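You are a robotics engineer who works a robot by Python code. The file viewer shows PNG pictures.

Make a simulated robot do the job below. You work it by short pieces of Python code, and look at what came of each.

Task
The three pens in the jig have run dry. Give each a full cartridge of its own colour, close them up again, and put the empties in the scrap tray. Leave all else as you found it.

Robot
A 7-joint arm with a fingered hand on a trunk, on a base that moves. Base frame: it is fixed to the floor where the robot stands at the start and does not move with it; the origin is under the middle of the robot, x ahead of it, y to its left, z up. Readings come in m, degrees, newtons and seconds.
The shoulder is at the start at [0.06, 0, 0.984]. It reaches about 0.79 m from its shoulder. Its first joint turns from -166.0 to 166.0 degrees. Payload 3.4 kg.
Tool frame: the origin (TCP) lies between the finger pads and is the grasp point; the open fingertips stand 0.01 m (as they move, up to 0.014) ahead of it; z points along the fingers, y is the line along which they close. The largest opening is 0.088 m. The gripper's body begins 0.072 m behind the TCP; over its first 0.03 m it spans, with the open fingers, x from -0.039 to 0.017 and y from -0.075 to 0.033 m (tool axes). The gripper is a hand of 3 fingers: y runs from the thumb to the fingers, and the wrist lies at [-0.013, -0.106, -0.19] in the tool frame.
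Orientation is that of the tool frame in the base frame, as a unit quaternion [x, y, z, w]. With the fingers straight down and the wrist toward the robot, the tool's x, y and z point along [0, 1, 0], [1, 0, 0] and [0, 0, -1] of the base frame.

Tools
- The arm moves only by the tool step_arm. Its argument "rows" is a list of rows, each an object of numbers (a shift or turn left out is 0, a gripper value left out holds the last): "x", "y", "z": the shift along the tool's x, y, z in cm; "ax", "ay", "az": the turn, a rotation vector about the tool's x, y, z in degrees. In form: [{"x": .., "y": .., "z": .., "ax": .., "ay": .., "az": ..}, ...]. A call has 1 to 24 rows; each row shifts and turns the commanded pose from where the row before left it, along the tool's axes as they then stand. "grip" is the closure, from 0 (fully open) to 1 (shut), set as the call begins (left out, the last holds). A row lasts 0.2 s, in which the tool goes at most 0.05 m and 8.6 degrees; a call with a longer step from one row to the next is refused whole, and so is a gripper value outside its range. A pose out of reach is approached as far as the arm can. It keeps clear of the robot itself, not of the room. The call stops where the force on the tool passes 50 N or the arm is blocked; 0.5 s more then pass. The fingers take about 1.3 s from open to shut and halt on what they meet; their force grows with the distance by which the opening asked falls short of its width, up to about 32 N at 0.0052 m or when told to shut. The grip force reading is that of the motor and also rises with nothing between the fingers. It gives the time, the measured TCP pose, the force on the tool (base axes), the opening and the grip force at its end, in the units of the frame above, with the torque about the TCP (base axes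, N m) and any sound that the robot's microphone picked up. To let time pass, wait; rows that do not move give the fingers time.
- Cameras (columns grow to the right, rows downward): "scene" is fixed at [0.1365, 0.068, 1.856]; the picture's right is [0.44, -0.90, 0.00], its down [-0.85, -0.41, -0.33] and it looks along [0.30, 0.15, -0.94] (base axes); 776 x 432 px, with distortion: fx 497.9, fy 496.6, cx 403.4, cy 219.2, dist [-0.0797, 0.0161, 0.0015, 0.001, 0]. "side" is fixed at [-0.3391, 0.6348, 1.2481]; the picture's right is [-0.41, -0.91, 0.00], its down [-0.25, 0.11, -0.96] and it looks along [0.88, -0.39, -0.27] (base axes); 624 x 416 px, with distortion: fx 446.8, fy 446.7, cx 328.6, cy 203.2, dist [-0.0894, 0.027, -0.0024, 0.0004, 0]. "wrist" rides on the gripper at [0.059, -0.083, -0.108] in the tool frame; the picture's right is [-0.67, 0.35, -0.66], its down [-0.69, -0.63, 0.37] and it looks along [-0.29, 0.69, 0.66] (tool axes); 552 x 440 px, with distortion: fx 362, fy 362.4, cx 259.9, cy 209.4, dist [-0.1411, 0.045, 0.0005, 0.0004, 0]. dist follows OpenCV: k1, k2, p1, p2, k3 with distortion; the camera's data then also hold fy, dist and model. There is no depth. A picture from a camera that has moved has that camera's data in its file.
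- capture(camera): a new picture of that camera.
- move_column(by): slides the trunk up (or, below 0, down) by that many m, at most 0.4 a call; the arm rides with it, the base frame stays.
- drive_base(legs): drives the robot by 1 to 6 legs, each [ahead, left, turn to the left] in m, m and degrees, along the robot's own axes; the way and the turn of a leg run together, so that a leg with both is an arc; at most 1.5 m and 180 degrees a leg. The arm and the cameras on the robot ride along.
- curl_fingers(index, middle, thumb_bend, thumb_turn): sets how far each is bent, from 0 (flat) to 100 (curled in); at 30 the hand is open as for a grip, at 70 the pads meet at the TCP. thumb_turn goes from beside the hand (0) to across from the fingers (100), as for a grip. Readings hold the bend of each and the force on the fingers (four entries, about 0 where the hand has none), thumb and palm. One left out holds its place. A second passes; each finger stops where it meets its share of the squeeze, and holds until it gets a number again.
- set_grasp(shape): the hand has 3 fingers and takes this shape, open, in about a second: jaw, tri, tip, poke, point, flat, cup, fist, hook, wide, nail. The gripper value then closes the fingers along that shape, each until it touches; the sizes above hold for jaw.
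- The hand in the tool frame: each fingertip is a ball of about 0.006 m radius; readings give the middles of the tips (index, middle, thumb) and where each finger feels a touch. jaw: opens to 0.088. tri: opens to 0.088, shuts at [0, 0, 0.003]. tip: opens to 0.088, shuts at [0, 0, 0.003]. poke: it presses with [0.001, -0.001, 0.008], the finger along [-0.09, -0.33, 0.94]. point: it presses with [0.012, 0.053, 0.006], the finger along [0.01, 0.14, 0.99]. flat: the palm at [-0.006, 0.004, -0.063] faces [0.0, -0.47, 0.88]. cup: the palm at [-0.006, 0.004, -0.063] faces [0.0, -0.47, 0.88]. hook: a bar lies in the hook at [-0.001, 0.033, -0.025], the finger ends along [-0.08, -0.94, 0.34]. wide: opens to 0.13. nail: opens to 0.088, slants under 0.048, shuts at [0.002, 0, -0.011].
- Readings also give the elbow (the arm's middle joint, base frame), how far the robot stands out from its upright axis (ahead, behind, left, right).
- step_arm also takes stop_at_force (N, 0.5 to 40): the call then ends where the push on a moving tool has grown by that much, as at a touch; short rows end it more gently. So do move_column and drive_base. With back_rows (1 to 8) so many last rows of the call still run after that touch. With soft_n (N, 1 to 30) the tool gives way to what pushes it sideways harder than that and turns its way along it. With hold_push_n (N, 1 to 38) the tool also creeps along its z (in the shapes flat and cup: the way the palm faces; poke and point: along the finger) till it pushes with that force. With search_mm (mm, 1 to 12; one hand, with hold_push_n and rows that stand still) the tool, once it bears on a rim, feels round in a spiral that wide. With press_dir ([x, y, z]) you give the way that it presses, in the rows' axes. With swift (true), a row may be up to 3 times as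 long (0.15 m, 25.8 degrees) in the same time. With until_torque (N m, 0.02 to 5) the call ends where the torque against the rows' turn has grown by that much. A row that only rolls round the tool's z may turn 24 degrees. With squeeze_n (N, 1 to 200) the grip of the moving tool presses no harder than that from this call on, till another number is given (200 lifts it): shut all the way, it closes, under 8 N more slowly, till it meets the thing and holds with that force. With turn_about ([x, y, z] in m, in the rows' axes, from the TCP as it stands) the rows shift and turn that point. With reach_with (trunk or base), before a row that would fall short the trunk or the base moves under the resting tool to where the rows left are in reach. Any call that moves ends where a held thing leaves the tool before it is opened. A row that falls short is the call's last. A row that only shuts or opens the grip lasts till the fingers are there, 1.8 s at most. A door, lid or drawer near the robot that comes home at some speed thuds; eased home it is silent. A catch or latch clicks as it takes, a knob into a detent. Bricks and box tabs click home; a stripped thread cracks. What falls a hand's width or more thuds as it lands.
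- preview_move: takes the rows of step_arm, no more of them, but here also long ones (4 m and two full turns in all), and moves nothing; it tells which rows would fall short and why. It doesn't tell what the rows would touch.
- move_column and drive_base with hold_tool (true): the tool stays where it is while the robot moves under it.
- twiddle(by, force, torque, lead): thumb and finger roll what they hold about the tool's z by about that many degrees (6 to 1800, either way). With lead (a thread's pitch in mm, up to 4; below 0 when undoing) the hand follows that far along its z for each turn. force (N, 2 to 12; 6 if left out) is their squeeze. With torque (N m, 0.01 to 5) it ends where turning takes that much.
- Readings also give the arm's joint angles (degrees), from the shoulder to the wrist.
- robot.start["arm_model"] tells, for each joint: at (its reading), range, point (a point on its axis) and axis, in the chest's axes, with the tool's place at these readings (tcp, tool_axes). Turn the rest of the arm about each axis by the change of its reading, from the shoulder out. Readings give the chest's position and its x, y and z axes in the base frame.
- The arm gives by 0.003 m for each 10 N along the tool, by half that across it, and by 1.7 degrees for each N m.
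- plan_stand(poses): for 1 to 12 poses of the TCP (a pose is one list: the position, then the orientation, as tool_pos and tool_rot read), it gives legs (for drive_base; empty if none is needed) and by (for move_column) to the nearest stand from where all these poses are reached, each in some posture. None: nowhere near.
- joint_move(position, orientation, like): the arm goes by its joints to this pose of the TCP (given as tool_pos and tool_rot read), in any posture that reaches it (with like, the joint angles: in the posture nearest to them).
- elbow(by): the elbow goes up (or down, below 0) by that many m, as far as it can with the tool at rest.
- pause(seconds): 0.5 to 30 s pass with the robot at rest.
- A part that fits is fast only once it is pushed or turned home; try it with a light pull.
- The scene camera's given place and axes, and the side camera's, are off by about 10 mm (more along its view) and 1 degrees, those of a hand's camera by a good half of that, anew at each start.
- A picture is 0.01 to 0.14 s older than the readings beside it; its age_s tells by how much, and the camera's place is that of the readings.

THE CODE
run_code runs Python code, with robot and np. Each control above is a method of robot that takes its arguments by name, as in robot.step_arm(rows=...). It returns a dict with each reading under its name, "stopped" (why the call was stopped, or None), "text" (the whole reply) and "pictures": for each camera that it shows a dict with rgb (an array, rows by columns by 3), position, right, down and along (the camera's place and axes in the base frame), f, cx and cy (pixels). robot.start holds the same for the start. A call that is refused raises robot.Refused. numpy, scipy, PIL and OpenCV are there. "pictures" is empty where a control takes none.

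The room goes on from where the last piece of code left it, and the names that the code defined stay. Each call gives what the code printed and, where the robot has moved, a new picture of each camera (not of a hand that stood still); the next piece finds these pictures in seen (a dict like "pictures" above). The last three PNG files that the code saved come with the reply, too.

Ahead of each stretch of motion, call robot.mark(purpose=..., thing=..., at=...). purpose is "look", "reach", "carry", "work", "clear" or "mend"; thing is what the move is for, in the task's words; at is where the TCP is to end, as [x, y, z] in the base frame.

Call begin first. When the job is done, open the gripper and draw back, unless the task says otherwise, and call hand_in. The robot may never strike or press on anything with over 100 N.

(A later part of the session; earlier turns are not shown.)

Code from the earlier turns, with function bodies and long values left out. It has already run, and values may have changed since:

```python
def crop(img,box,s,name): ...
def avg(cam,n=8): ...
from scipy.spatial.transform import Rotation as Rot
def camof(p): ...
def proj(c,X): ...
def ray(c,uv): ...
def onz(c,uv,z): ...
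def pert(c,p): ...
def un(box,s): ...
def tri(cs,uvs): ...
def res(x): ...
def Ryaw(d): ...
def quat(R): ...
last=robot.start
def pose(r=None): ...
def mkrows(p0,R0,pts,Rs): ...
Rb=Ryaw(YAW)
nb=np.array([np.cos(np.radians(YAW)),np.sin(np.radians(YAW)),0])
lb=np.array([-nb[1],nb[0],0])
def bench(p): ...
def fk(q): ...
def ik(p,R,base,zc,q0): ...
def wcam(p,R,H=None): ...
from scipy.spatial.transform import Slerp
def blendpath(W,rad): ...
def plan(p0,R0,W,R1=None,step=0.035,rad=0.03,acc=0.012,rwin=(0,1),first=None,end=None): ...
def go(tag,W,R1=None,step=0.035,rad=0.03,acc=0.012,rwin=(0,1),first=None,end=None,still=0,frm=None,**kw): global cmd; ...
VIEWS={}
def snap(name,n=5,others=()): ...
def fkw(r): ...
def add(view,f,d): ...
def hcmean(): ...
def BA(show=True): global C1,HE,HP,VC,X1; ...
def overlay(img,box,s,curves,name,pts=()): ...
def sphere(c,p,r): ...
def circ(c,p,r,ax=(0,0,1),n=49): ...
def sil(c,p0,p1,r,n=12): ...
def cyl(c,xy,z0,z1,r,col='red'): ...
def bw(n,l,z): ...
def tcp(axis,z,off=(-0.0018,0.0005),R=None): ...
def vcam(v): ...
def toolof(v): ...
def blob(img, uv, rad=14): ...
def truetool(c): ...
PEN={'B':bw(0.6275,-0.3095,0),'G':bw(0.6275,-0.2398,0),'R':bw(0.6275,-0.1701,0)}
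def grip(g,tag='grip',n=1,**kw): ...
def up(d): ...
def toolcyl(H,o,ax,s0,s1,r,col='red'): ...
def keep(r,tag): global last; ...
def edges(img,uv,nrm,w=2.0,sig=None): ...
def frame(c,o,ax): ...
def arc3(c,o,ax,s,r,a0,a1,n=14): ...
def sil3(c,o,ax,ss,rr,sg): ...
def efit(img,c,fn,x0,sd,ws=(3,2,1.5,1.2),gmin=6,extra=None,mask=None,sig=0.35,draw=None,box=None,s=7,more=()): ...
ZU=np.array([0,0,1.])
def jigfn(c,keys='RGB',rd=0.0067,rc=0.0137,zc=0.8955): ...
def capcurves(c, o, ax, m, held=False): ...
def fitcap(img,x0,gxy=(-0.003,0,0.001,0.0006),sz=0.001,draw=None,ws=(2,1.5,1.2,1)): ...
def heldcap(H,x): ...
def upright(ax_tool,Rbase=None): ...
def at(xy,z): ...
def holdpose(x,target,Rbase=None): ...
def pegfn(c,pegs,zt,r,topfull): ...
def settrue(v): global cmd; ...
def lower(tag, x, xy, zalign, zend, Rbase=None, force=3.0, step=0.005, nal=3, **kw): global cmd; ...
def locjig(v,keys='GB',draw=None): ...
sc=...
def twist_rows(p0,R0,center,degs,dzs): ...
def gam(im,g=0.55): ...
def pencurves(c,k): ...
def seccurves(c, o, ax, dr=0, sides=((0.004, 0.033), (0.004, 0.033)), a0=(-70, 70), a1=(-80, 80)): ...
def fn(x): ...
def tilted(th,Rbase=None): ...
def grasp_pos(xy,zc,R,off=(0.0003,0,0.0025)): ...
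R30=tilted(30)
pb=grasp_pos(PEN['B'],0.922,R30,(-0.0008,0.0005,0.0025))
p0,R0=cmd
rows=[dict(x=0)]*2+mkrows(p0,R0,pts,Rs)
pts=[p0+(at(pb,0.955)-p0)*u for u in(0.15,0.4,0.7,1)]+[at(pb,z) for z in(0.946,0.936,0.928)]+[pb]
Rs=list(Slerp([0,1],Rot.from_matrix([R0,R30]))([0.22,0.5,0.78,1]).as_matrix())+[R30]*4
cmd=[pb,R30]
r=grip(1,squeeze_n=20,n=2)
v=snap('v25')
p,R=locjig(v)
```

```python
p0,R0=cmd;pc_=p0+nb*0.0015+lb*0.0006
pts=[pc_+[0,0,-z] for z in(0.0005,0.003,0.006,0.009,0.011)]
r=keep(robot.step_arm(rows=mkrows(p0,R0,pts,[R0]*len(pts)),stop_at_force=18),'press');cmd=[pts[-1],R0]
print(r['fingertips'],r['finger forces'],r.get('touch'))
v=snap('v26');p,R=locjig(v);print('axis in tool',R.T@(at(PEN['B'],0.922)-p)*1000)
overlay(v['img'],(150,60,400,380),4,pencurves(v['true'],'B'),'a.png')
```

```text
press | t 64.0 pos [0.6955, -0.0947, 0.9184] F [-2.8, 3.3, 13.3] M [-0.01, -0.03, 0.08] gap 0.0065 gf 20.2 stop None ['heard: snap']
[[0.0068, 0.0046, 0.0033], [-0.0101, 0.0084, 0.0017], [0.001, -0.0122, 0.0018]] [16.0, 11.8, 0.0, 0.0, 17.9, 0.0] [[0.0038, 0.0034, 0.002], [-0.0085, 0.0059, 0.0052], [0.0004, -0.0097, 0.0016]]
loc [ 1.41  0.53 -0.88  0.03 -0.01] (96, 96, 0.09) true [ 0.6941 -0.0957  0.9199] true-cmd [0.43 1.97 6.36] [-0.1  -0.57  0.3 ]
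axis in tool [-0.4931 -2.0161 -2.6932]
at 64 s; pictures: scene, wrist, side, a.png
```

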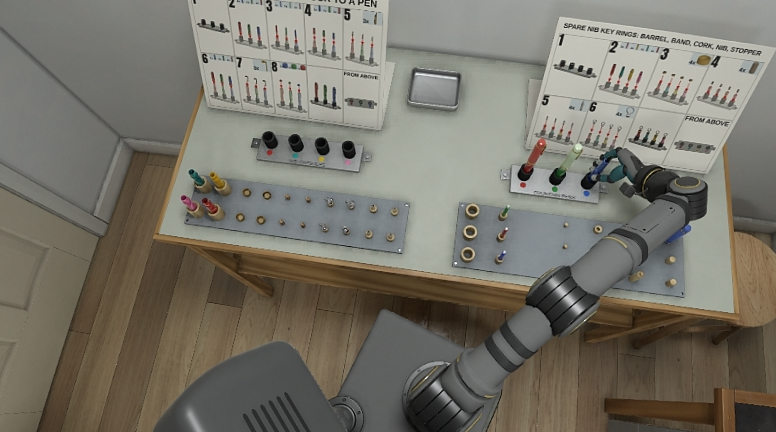

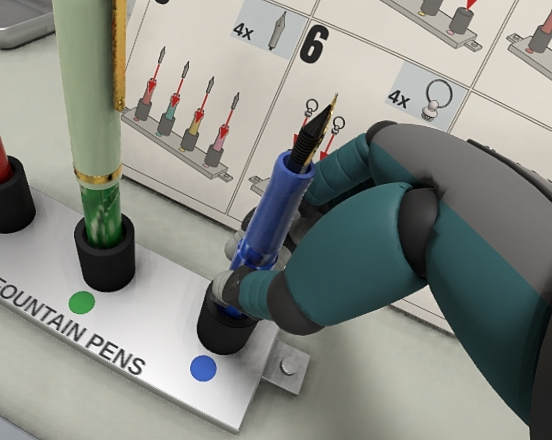

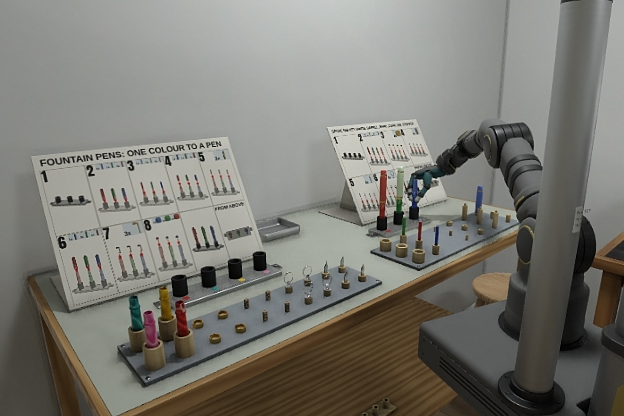

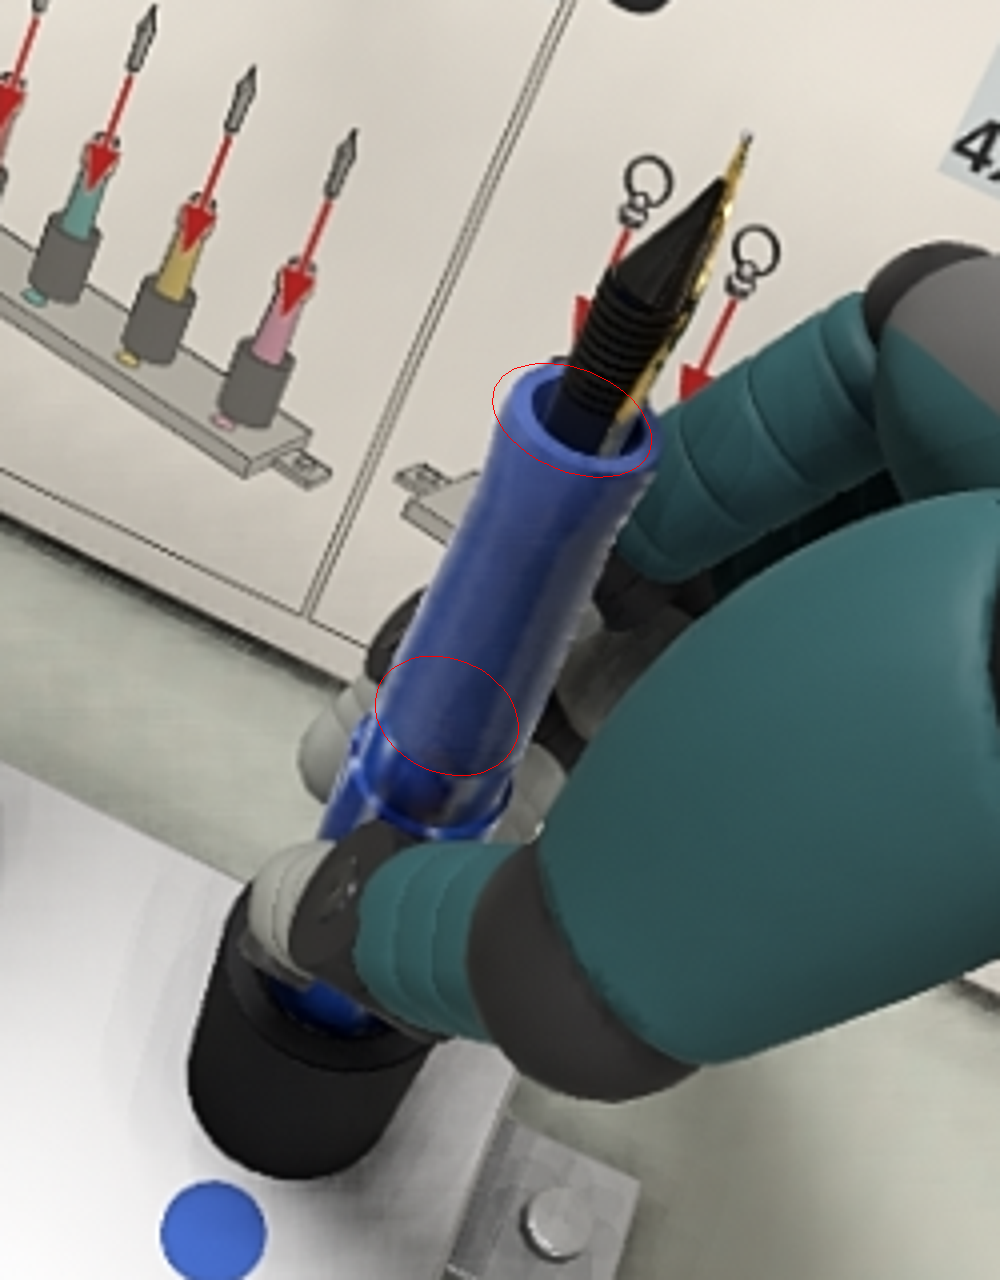

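```python
robot.mark(purpose='clear',thing="blue pen's barrel",at=up(0.007).tolist())
r=go('unload',[up(0.007)],step=0.004,acc=0.004,grip=0.55,still=1)
r=keep(robot.set_grasp(shape='tip'),'tip');print(r['fingertips'],r['finger forces'])
pg=grasp_pos(PEN['B'],0.971,Rb)
robot.mark(purpose='reach',thing="blue pen's grip section",at=pg.tolist())
cmd[0]=cmd[0]+[0.0003,0.0003,-0.0005]
r=go('toSec',[pg],Rb,step=0.014,acc=0.005,rwin=(0.25,1),grip=0.72,still=1);print(r['fingertips'],r['finger forces'])
v=snap('v27');p,R=locjig(v);print('axis in tool',R.T@(at(PEN['B'],0.971)-p)*1000)
overlay(v['img'],(110,200,320,350),7,pencurves(v['true'],'B'),'a.png')
```

```text
unload | t 65.1 pos [0.6957, -0.096, 0.92] F [0.3, 0.1, -0.3] M [0.02, -0.01, -0.02] gap 0.0318 gf 0.0 stop None []
   rows 3 err mm [ 2.   1.7 -0.6] rot err [-0.14 -0.01 -0.01] q [21.1, 51.7, -9.2, 52.3, 55.2, 73.6, -49.6]
tip | t 66.1 pos [0.6957, -0.0957, 0.9197] F [0.2, -0.5, 0.7] M [-0.03, -0.02, -0.02] gap 0.0776 gf 0.2 stop None []
[[-0.0001, 0.0498, 0.0015], [-0.0078, -0.0033, -0.0358], [-0.0005, -0.05, 0.0012]] [0.0, 0.0, 0.1, 0.0, 0.0, 0.0]
toSec | t 68.4 pos [0.6935, -0.0972, 0.9718] F [-0.6, -0.4, 0.0] M [0.0, 0.01, 0.0] gap 0.0227 gf 0.1 stop None []
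   rows 8 err mm [ 0.6  1.1 -1.7] rot err [ 0.23  0.12 -0.06] q [6.7, 31.9, -16.9, 70.1, 38.7, 53.5, -53.3]
[[-0.0001, 0.0182, 0.0039], [-0.0064, -0.0033, -0.04], [0.0005, -0.0193, 0.0019]] [0.0, 0.0, 0.0, 0.0, 0.0, 0.0]
loc [ 0.02  1.19 -0.64  0.03  0.01] (91, 96, 0.08) true [ 0.6928 -0.0993  0.9728] true-cmd [-0.1  -1.   -0.71] [ 0.22 -0.04 -0.05]
axis in tool [1.218  0.4002 1.7937]
at 68 s; pictures: scene, wrist, side, a.png
```

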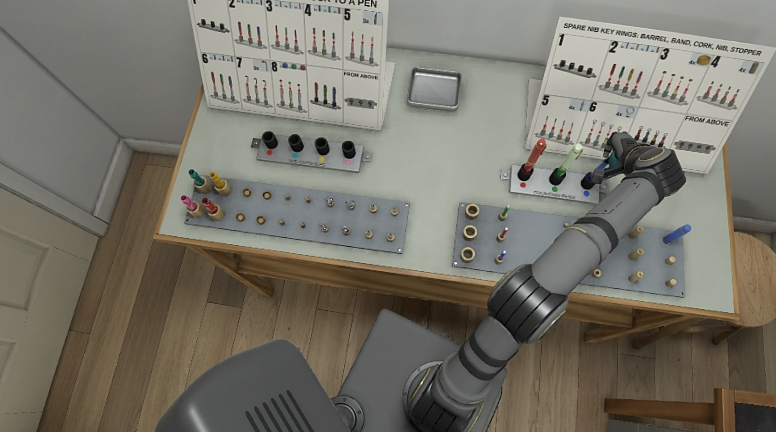

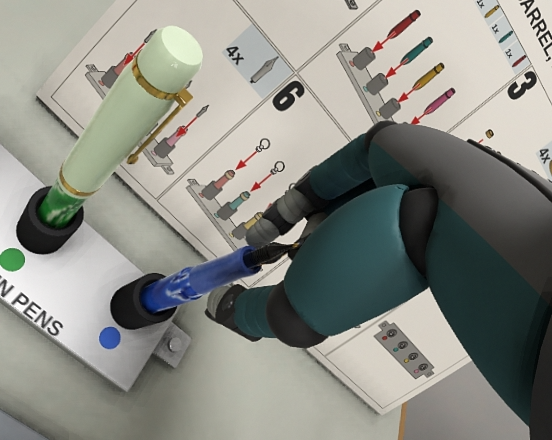

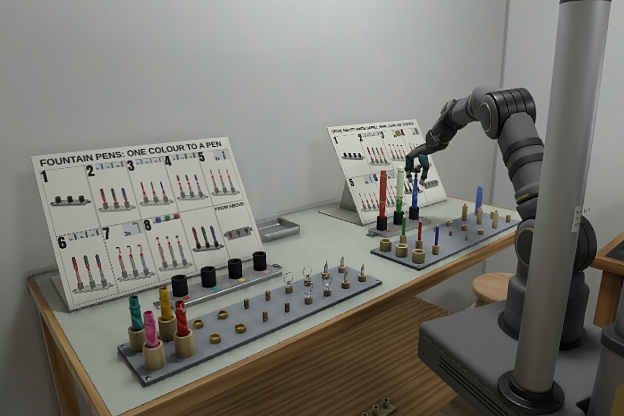

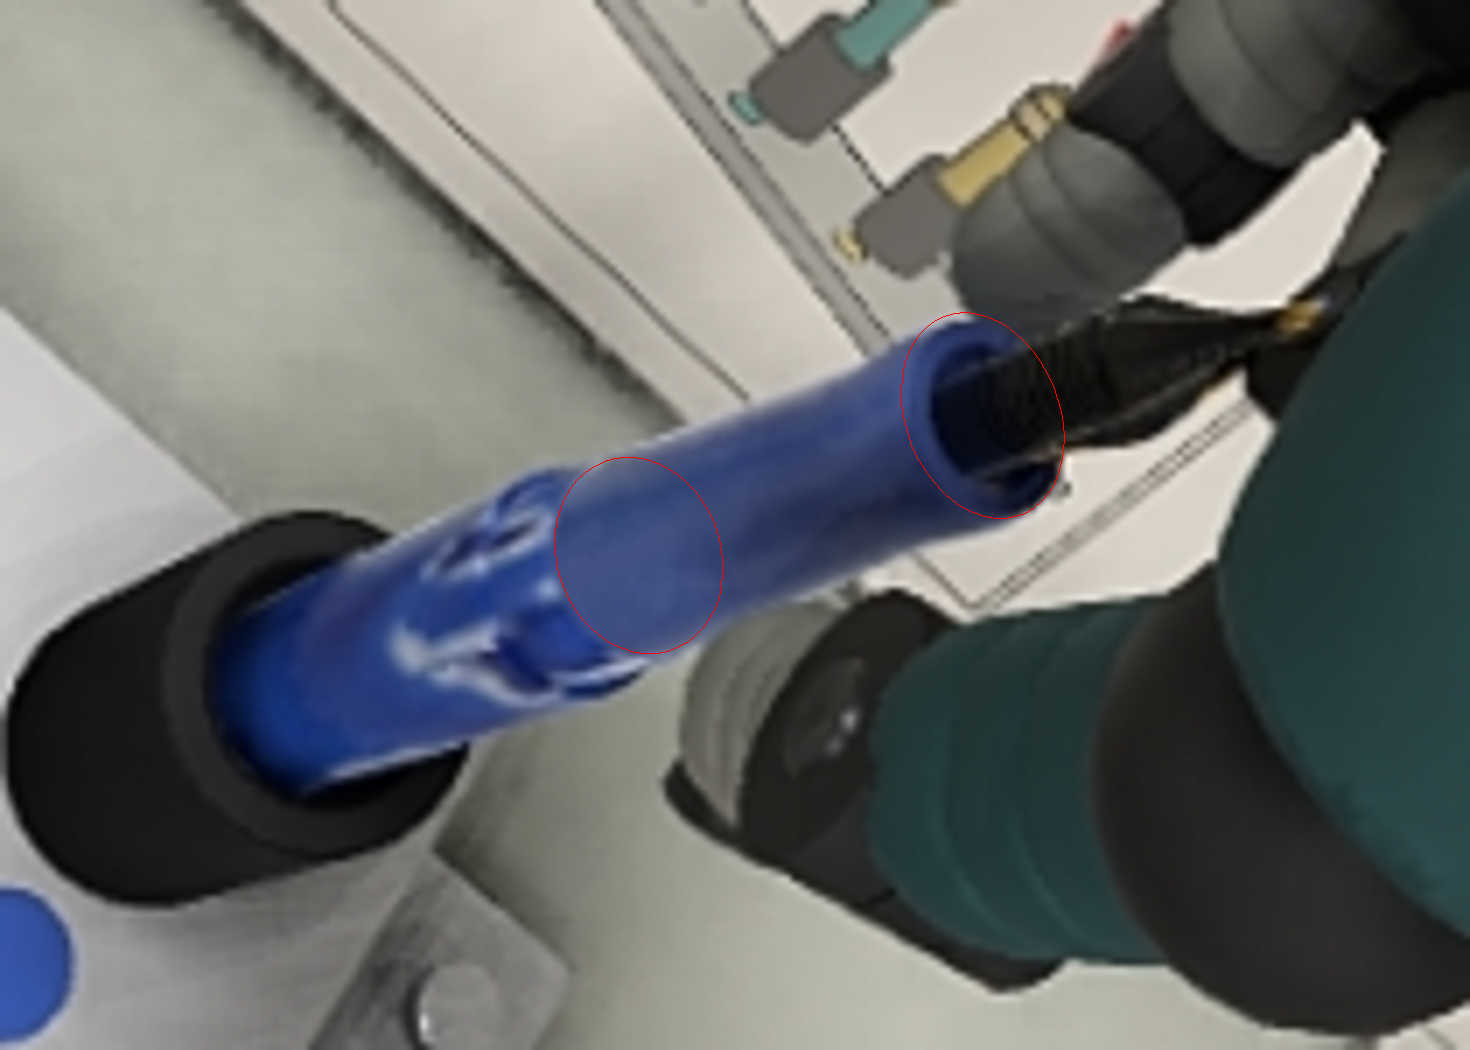

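```python
settrue(VIEWS['v27'])
robot.mark(purpose='work',thing="blue pen's grip section",at=pg.tolist())
r=go('centre',[grasp_pos(PEN['B'],0.971,Rb,(0.0001,0,0.0025))],step=0.003,acc=0.003,grip=0.8)
r=keep(robot.twiddle(by=-150,force=9,lead=-1.0),'twiddle');print(r['text'])
v=snap('v28',others=('side',));p,R=locjig(v);print('axis in tool',R.T@(at(PEN['B'],0.971)-p)*1000)
overlay(v['img'],(110,200,320,350),7,pencurves(v['true'],'B'),'a.png')
```

```text
centre | t 69.0 pos [0.6957, -0.0974, 0.9726] F [-1.1, -0.4, 0.2] M [0.02, 0.01, -0.01] gap 0.017 gf 0.1 stop None []
   rows 1 err mm [ 2.9  0.7 -0.9] rot err [ 0.23  0.12 -0.06] q [6.6, 32.1, -16.9, 69.7, 38.5, 53.7, -53.0]
twiddle | t 103.2 pos [0.6904, -0.0952, 0.9756] F [-0.1, 0.1, -0.5] M [0.02, 0.0, 0.0] gap 0.0189 gf 0.0 stop None ['mean force: [0.0, -0.24, 0.0]']
clock: 103.2
tool_pos: [0.6904, -0.0952, 0.9756]
tool_rot: [0.773, 0.634, 0.005, 0.0]
wrist_force: [-0.1, 0.1, -0.5]
mean force: [0.0, -0.24, 0.0]
moment: [0.02, 0.0, 0.0]
finger_gap: 0.0189
grasp_force: 0.0
shape: tip
bend: [61.0, 94.0, 61.0, 100.0]
finger forces: [0.0, 0.0, 0.1, 0.0, 0.0, 0.0]
fingertips: [[-0.001, 0.0147, 0.0035], [-0.0076, -0.0033, -0.0411], [-0.0001, -0.0162, 0.0019]]
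joint angles: [-5.6, 25.6, -23.2, 80.1, 16.8, 39.4, -10.0]
elbow: [0.2872, 0.0004, 1.2053]
trunk travel left (down, up): [-0.456, 0.134]
robot x, y, heading: [0.0864, 0.0006, 0.1]
stands out: [0.644, 0.246, 0.238, 0.238]
chest position: [0.0846, 0.0004, 0.9831]
chest axes: [[1.0, 0.0018, 0.0001], [-0.0018, 1.0, -0.0004], [-0.0001, 0.0004, 1.0]]
fingers rolled: -150.0
strokes: 3
loc [ 1.08  1.69 -0.86  0.04  0.04] (72, 96, 0.06) true [ 0.6897 -0.097   0.9758] true-cmd [-3.12  1.12  2.3 ] [  0.52  -0.41 -29.59]
axis in tool [-0.4339  3.1938  4.8195]
at 103 s; pictures: scene, wrist, side, a.png
```

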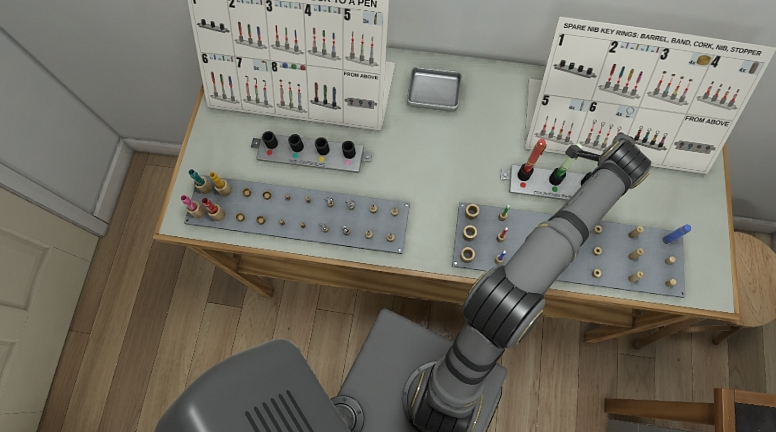

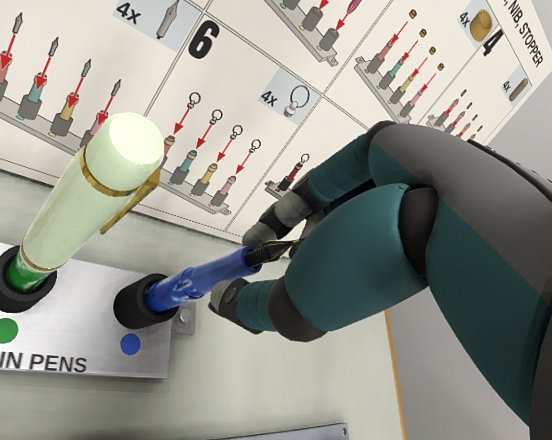

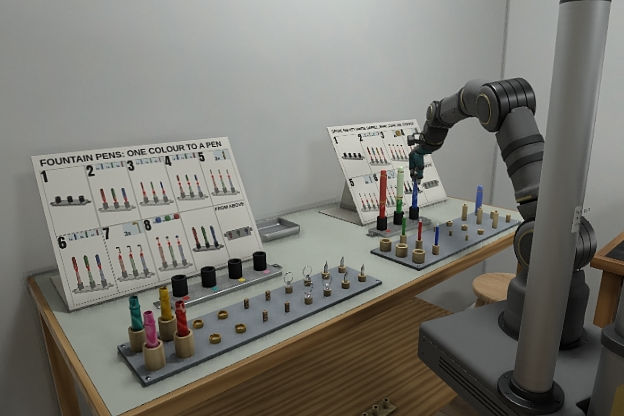

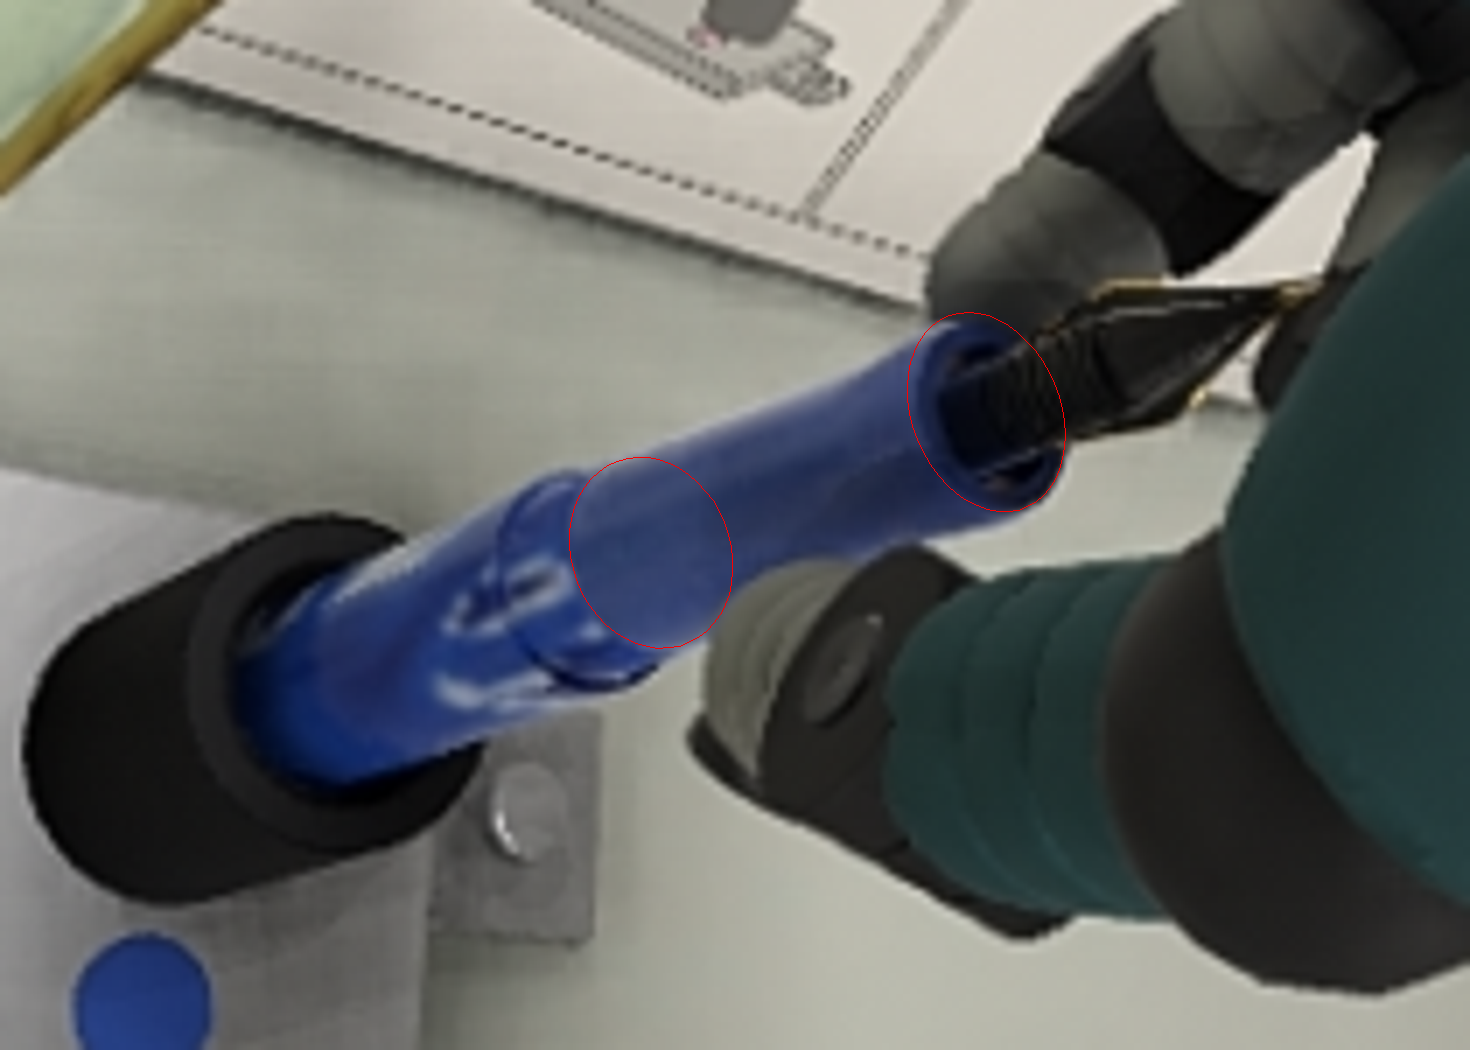

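```python
cmd=list(truetool(VIEWS['v28']['true']));cmd[1]=pose()[1]
p0,R0=cmd
for tl,y0,y1 in((50,-45,-5),(55,-50,0),(45,-40,10)):
    Ra=tilted(tl,Ryaw(y0));Rc=tilted(tl,Ryaw(y1))
    print(tl,robot.preview_move(rows=mkrows(p0,R0,[grasp_pos(PEN['B'],0.962,Ra),grasp_pos(PEN['B'],0.962,Rc)],[Ra,Rc]))['text'])
    for R_ in(Ra,Rc): print(ik(grasp_pos(PEN['B'],0.962,R_),R_,(0.085,0,0.1),0.9835,np.array(last['joint angles'])))
```

```text
50 every row is in reach
fingertips at the last pose, as now bent (base frame): [[0.709, -0.098, 0.961], [0.688, -0.135, 0.983], [0.678, -0.096, 0.961]]
(array([ -0.5626,  18.529 , -23.717 , 107.0478,  98.5748,  23.2463, -41.3654]), np.float64(0.010786061485554197))
(array([ 28.3196,  39.5465,  -2.2201,  72.8685,  67.1609,  62.9827, -37.9919]), np.float64(0.0023334909283144497))
55 every row is in reach
fingertips at the last pose, as now bent (base frame): [[0.709, -0.097, 0.961], [0.691, -0.137, 0.98], [0.678, -0.098, 0.961]]
(array([-14.6103,  20.1229, -38.2846, 111.1778, 117.7747,  25.6848, -50.5226]), np.float64(0.012150098146933633))
(array([ 32.1452,  45.9225,   2.132 ,  64.8825,  65.8915,  69.8524, -36.5606]), np.float64(0.002235846551269269))
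45 every row is in reach
fingertips at the last pose, as now bent (base frame): [[0.709, -0.094, 0.961], [0.697, -0.134, 0.986], [0.678, -0.1, 0.962]]
(array([  7.6231,  18.9349, -15.3065, 102.692 ,  79.9072,  23.8909, -30.6312]), np.float64(0.007781928784468619))
(array([ 30.4727,  51.0238,   2.9034,  51.1274,  54.9089,  76.012 , -36.3486]), np.float64(0.00359645202015994))
at 103 s; pictures: scene, wrist, side
```

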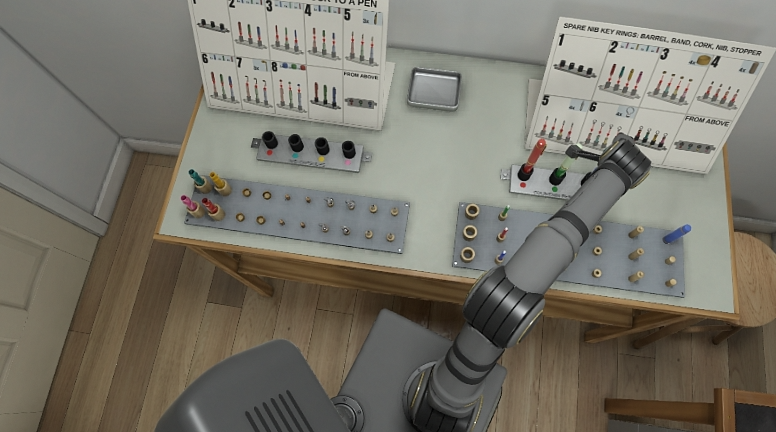

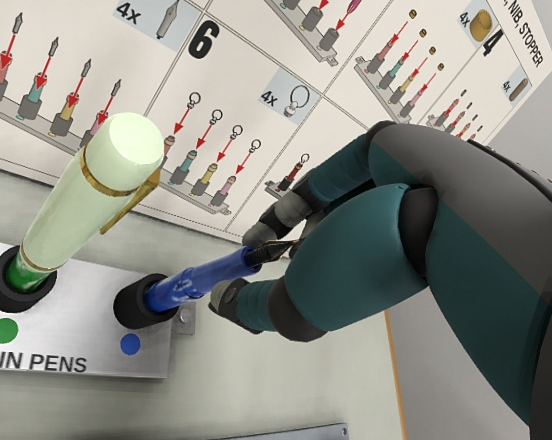

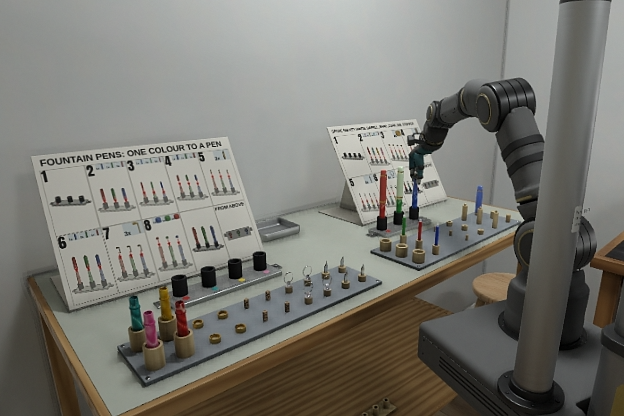

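```python
Ra=tilted(50,Ryaw(-40));pg=grasp_pos(PEN['B'],0.961,Ra,(0.0002,0,0.002))
robot.mark(purpose='reach',thing="blue pen's grip section",at=pg.tolist())
p0,R0=cmd;u=np.array([0.07,0.19,0.32,0.45,0.58,0.71,0.83,0.94,1.0])
pts=[p0+(pg-p0)*np.array([min(1,2.5*a),min(1,2.5*a),max(0,(a-0.25)/0.75)]) for a in u]
Rs=Slerp([0,1],Rot.from_matrix([R0,Ra]))(u).as_matrix()
r=keep(robot.step_arm(rows=mkrows(p0,R0,pts,Rs),grip=0.68),'tilt');cmd=[pg,Ra];print(r['joint angles'],r['fingertips'],r['finger forces'])
v=snap('v29',others=('side',));p,R=locjig(v,'GB',draw='b.png')
def off_axis(k,p,R,pt=(0.0002,0,0.002)):
    q=p+R@np.array(pt);d=(at(PEN[k],q[2])-q);y=R[:,1];h=np.cross(ZU,y)
    print('pinch height',round(q[2],4),'axis off the pinch point: across %.2f along %.2f mm'%(d@h*1000,d@y*1000));return d
off_axis('B',p,R)
overlay(v['img'],(130,60,400,400),4,pencurves(v['true'],'B'),'a.png')
```

```text
tilt | t 105.4 pos [0.6925, -0.0974, 0.961] F [-0.6, 0.2, 0.0] M [-0.02, 0.04, -0.03] gap 0.0279 gf 0.2 stop None []
[22.4, 19.5, 0.6, 104.1, 89.2, 22.8, -41.0] [[-0.0002, 0.0202, 0.0031], [-0.0082, -0.0021, -0.0405], [-0.0001, -0.0202, 0.0024]] [0.1, 0.0, 0.1, 0.0, 0.0, 0.0]
loc [0.45 1.12 0.6  0.05 0.  ] (54, 96, 0.05) true [ 0.6921 -0.0989  0.9627] true-cmd [0.38 0.35 0.59] [-0.25  0.   -0.04]
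pinch height 0.9616 axis off the pinch point: across -0.51 along -0.07 mm
at 105 s; pictures: scene, wrist, side, b.png, a.png
```

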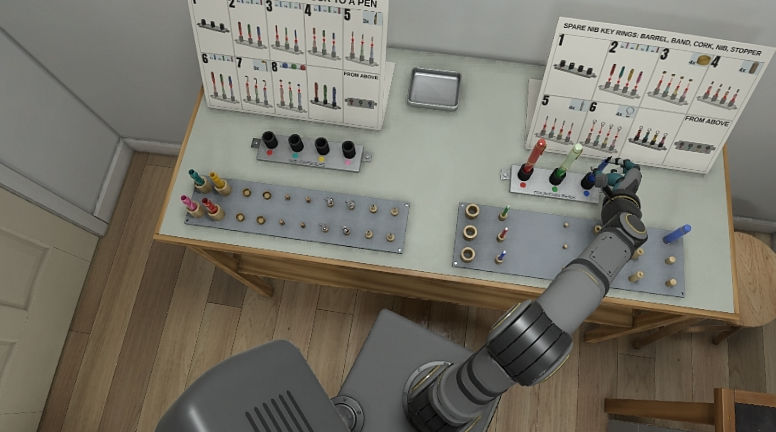

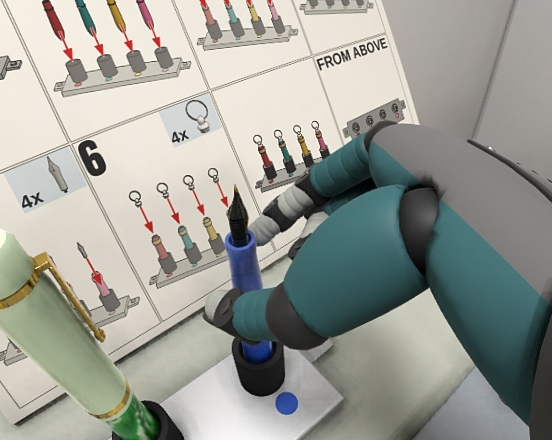

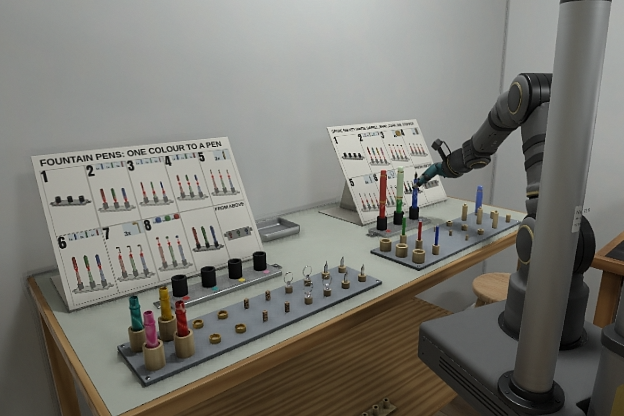

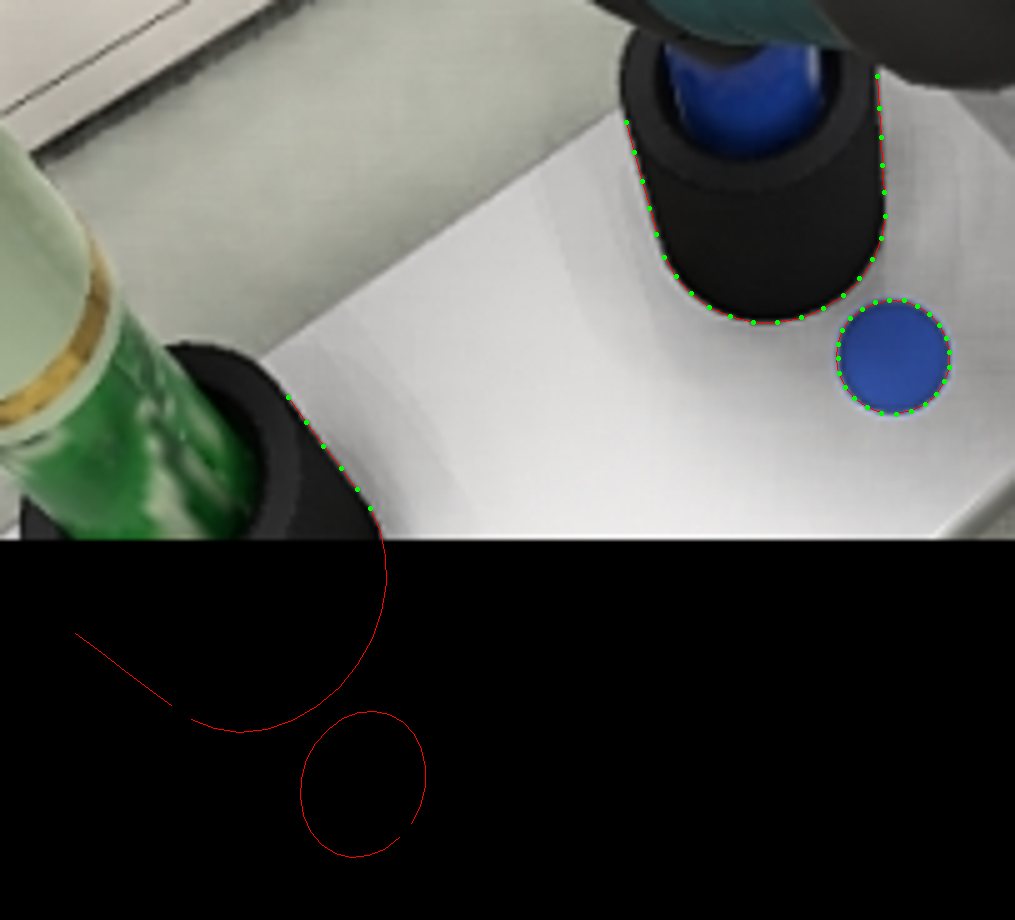

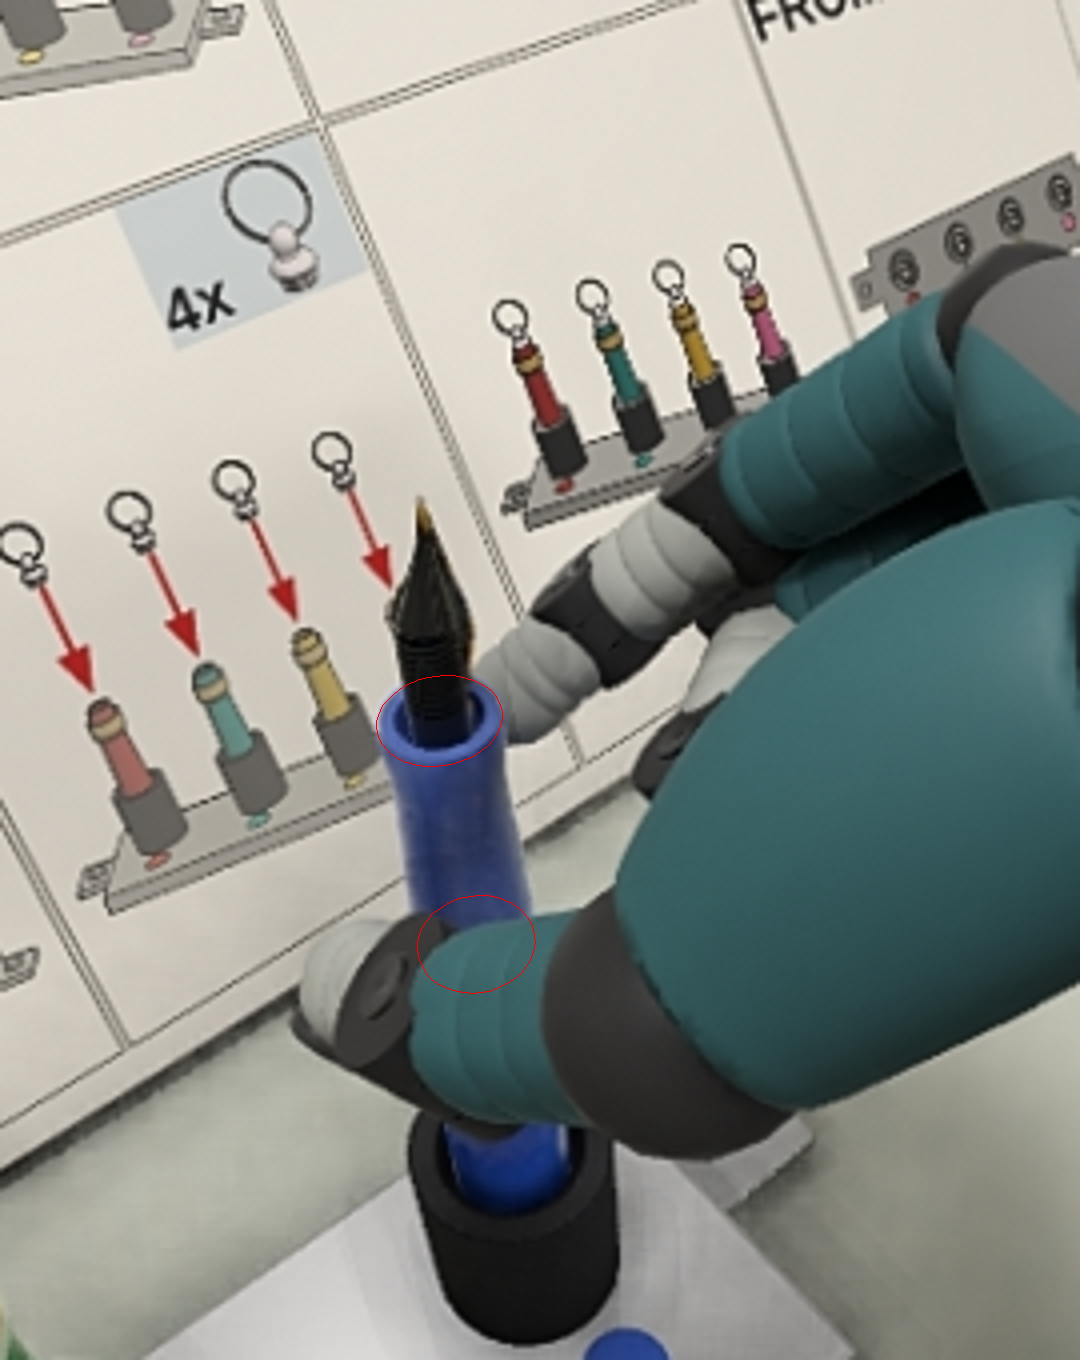

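```python
settrue(VIEWS['v29'])
r=grip(1,squeeze_n=24,n=1);print(r.get('touch'),r['bend'])
v=snap('v30')
ff=r['finger forces']
if min(ff[0],ff[4])>10:
    robot.mark(purpose='work',thing="blue pen's grip section",at=cmd[0].tolist())
    p0,R0=cmd;degs=np.arange(4,41,4)
    pts,Rs=twist_rows(p0,R0,at(PEN['B'],p0[2]),degs,np.minimum(degs/12,1)*0.002)
    r=keep(robot.step_arm(rows=mkrows(p0,R0,pts,Rs),until_torque=0.2),'twist');cmd=[pts[-1],Rs[-1]]
    print(r['text'])
    v=snap('v31',others=('side',));p,R=locjig(v,'GB');off_axis('B',p,R)
crop(np.hstack([gam(VIEWS[k]['img'][160:400,190:320],.7) for k in('v30','v31')]),(0,0,260,240),5,'a.png')
```

```text
grip | t 107.1 pos [0.6955, -0.0955, 0.9618] F [4.9, 3.7, 0.2] M [-0.02, -0.04, -0.05] gap 0.007 gf 24.6 stop None ['mean force: [1.21, 0.7, 0.45]']
   tips [[0.0006, 0.0073, 0.0027], [-0.0081, -0.0019, -0.0449], [0.0011, -0.0093, 0.0013]] ff [20.8, 0.1, 0.0, 0.0, 19.1, 0.0]
[[-0.0001, 0.0044, 0.0019], None, [0.0005, -0.0059, 0.0002]] [69.0, 97.0, 65.0, 100.0]
twist | t 109.7 pos [0.6939, -0.0902, 0.9614] F [-0.9, 16.1, -2.4] M [-0.09, -0.03, -0.03] gap 0.0037 gf 24.2 stop None []
clock: 109.7
tool_pos: [0.6939, -0.0902, 0.9614]
tool_rot: [0.639, 0.644, 0.296, -0.298]
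wrist_force: [-0.9, 16.1, -2.4]
moment: [-0.09, -0.03, -0.03]
finger_gap: 0.0037
grasp_force: 24.2
shape: tip
bend: [73.0, 100.0, 68.0, 100.0]
finger forces: [16.5, 0.1, 0.1, 0.0, 20.2, 0.1]
fingertips: [[0.0024, -0.0008, 0.0012], [-0.007, -0.0009, -0.05], [0.0025, -0.0035, 0.0004]]
touch: [[0.0017, 0.0038, -0.0083], -, [0.0015, -0.0042, -0.0091]]
joint angles: [28.4, 43.5, -0.8, 66.6, 64.4, 67.2, -37.5]
elbow: [0.3236, -0.0975, 1.1501]
joints allow a turn about the tool's z of: [70.0, -40.0]
trunk travel left (down, up): [-0.456, 0.134]
robot x, y, heading: [0.0863, 0.0007, 0.1]
stands out: [0.646, 0.246, 0.241, 0.3]
chest position: [0.0847, 0.0022, 0.983]
chest axes: [[1.0, 0.0019, -0.0001], [-0.0019, 1.0, -0.0022], [0.0001, 0.0022, 1.0]]
loc [-0.17  1.93 -0.71  0.02 -0.01] (96, 96, 0.06) true [ 0.6934 -0.0899  0.9619] true-cmd [ 0.52  9.24 -2.84] [-0.29 -0.11  0.42]
pinch height 0.9607 axis off the pinch point: across -9.74 along -0.64 mm
at 110 s; pictures: scene, wrist, side, a.png
```

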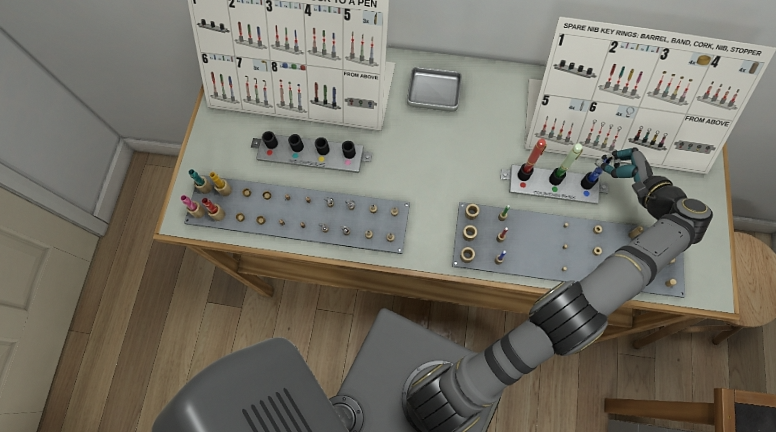

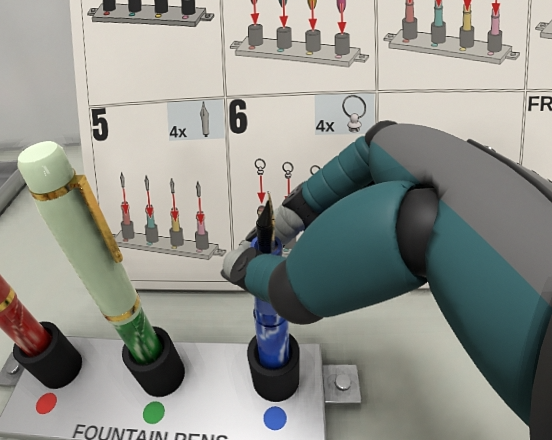

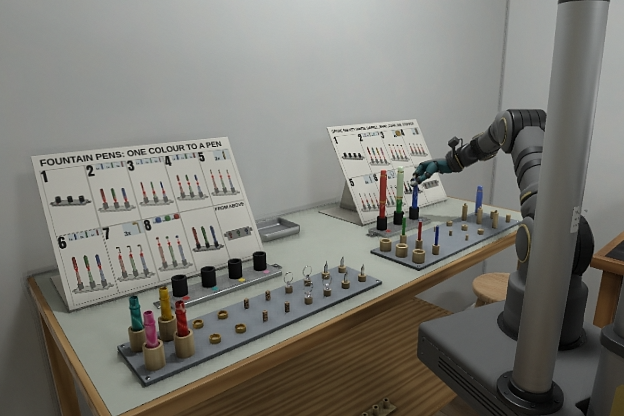

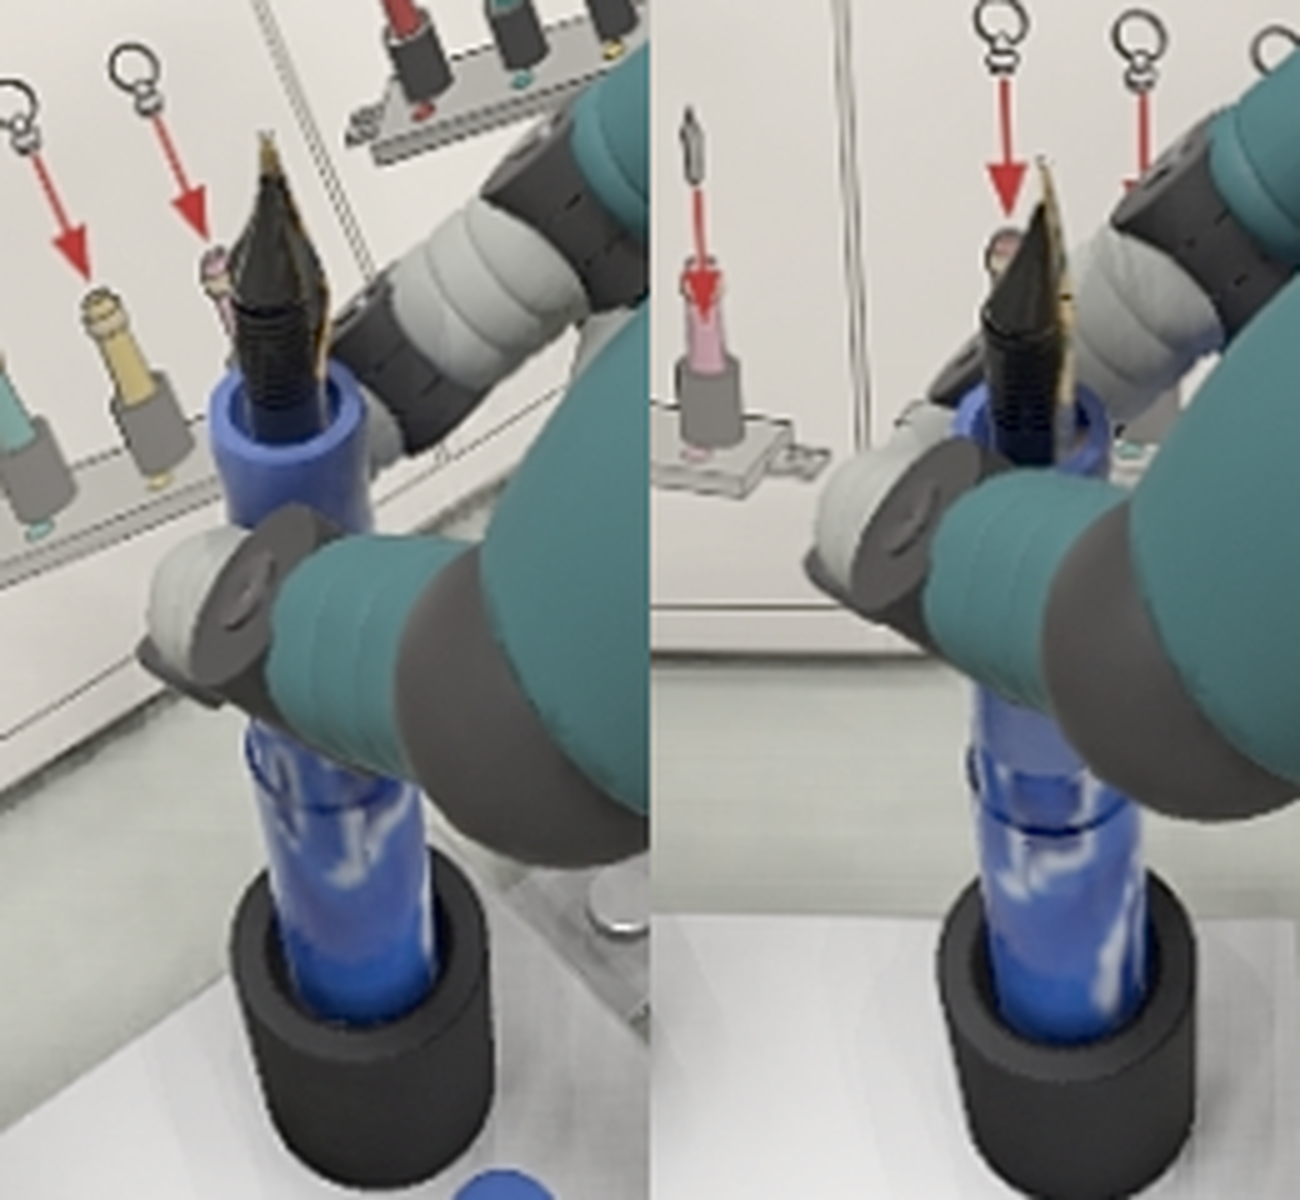

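```python
robot.mark(purpose='mend',thing="blue pen's grip section",at=at(PEN['B'],0.957).tolist())
r=keep(robot.set_grasp(shape='jaw'),'jaw') if False else grip(0.6,'open')
v=snap('v32');p,R=locjig(v,'GB');off_axis('B',p,R)
overlay(v['img'],(180,140,340,420),4,pencurves(v['true'],'B'),'a.png')
red=sc.astype(float);rr=red[...,0]-0.5*(red[...,1]+red[...,2]);rr=np.clip((rr-np.median(rr[10:60,300:340]))*10+60,0,255).astype(np.uint8)
crop(np.dstack([rr]*3),(195,0,390,125),7,'b.png')
```

```text
open | t 112.6 pos [0.6946, -0.0855, 0.9577] F [-0.6, 0.0, 0.7] M [0.0, -0.04, 0.01] gap 0.0357 gf 0.1 stop None ['mean force: [0.13, 0.69, 0.36]']
   tips [[-0.0005, 0.0224, 0.003], [-0.0067, -0.0031, -0.0396], [0.0005, -0.0243, 0.0018]] ff [0.0, 0.1, 0.0, 0.0, 0.1, 0.1]
loc [ 1.69  1.52 -0.07  0.04  0.05] (96, 96, 0.13) true [ 0.6928 -0.0869  0.9603] true-cmd [-0.06 12.32 -4.42] [-0.38 -0.19  0.52]
pinch height 0.9592 axis off the pinch point: across -12.83 along -0.11 mm
at 113 s; pictures: scene, wrist, side, a.png, b.png
```

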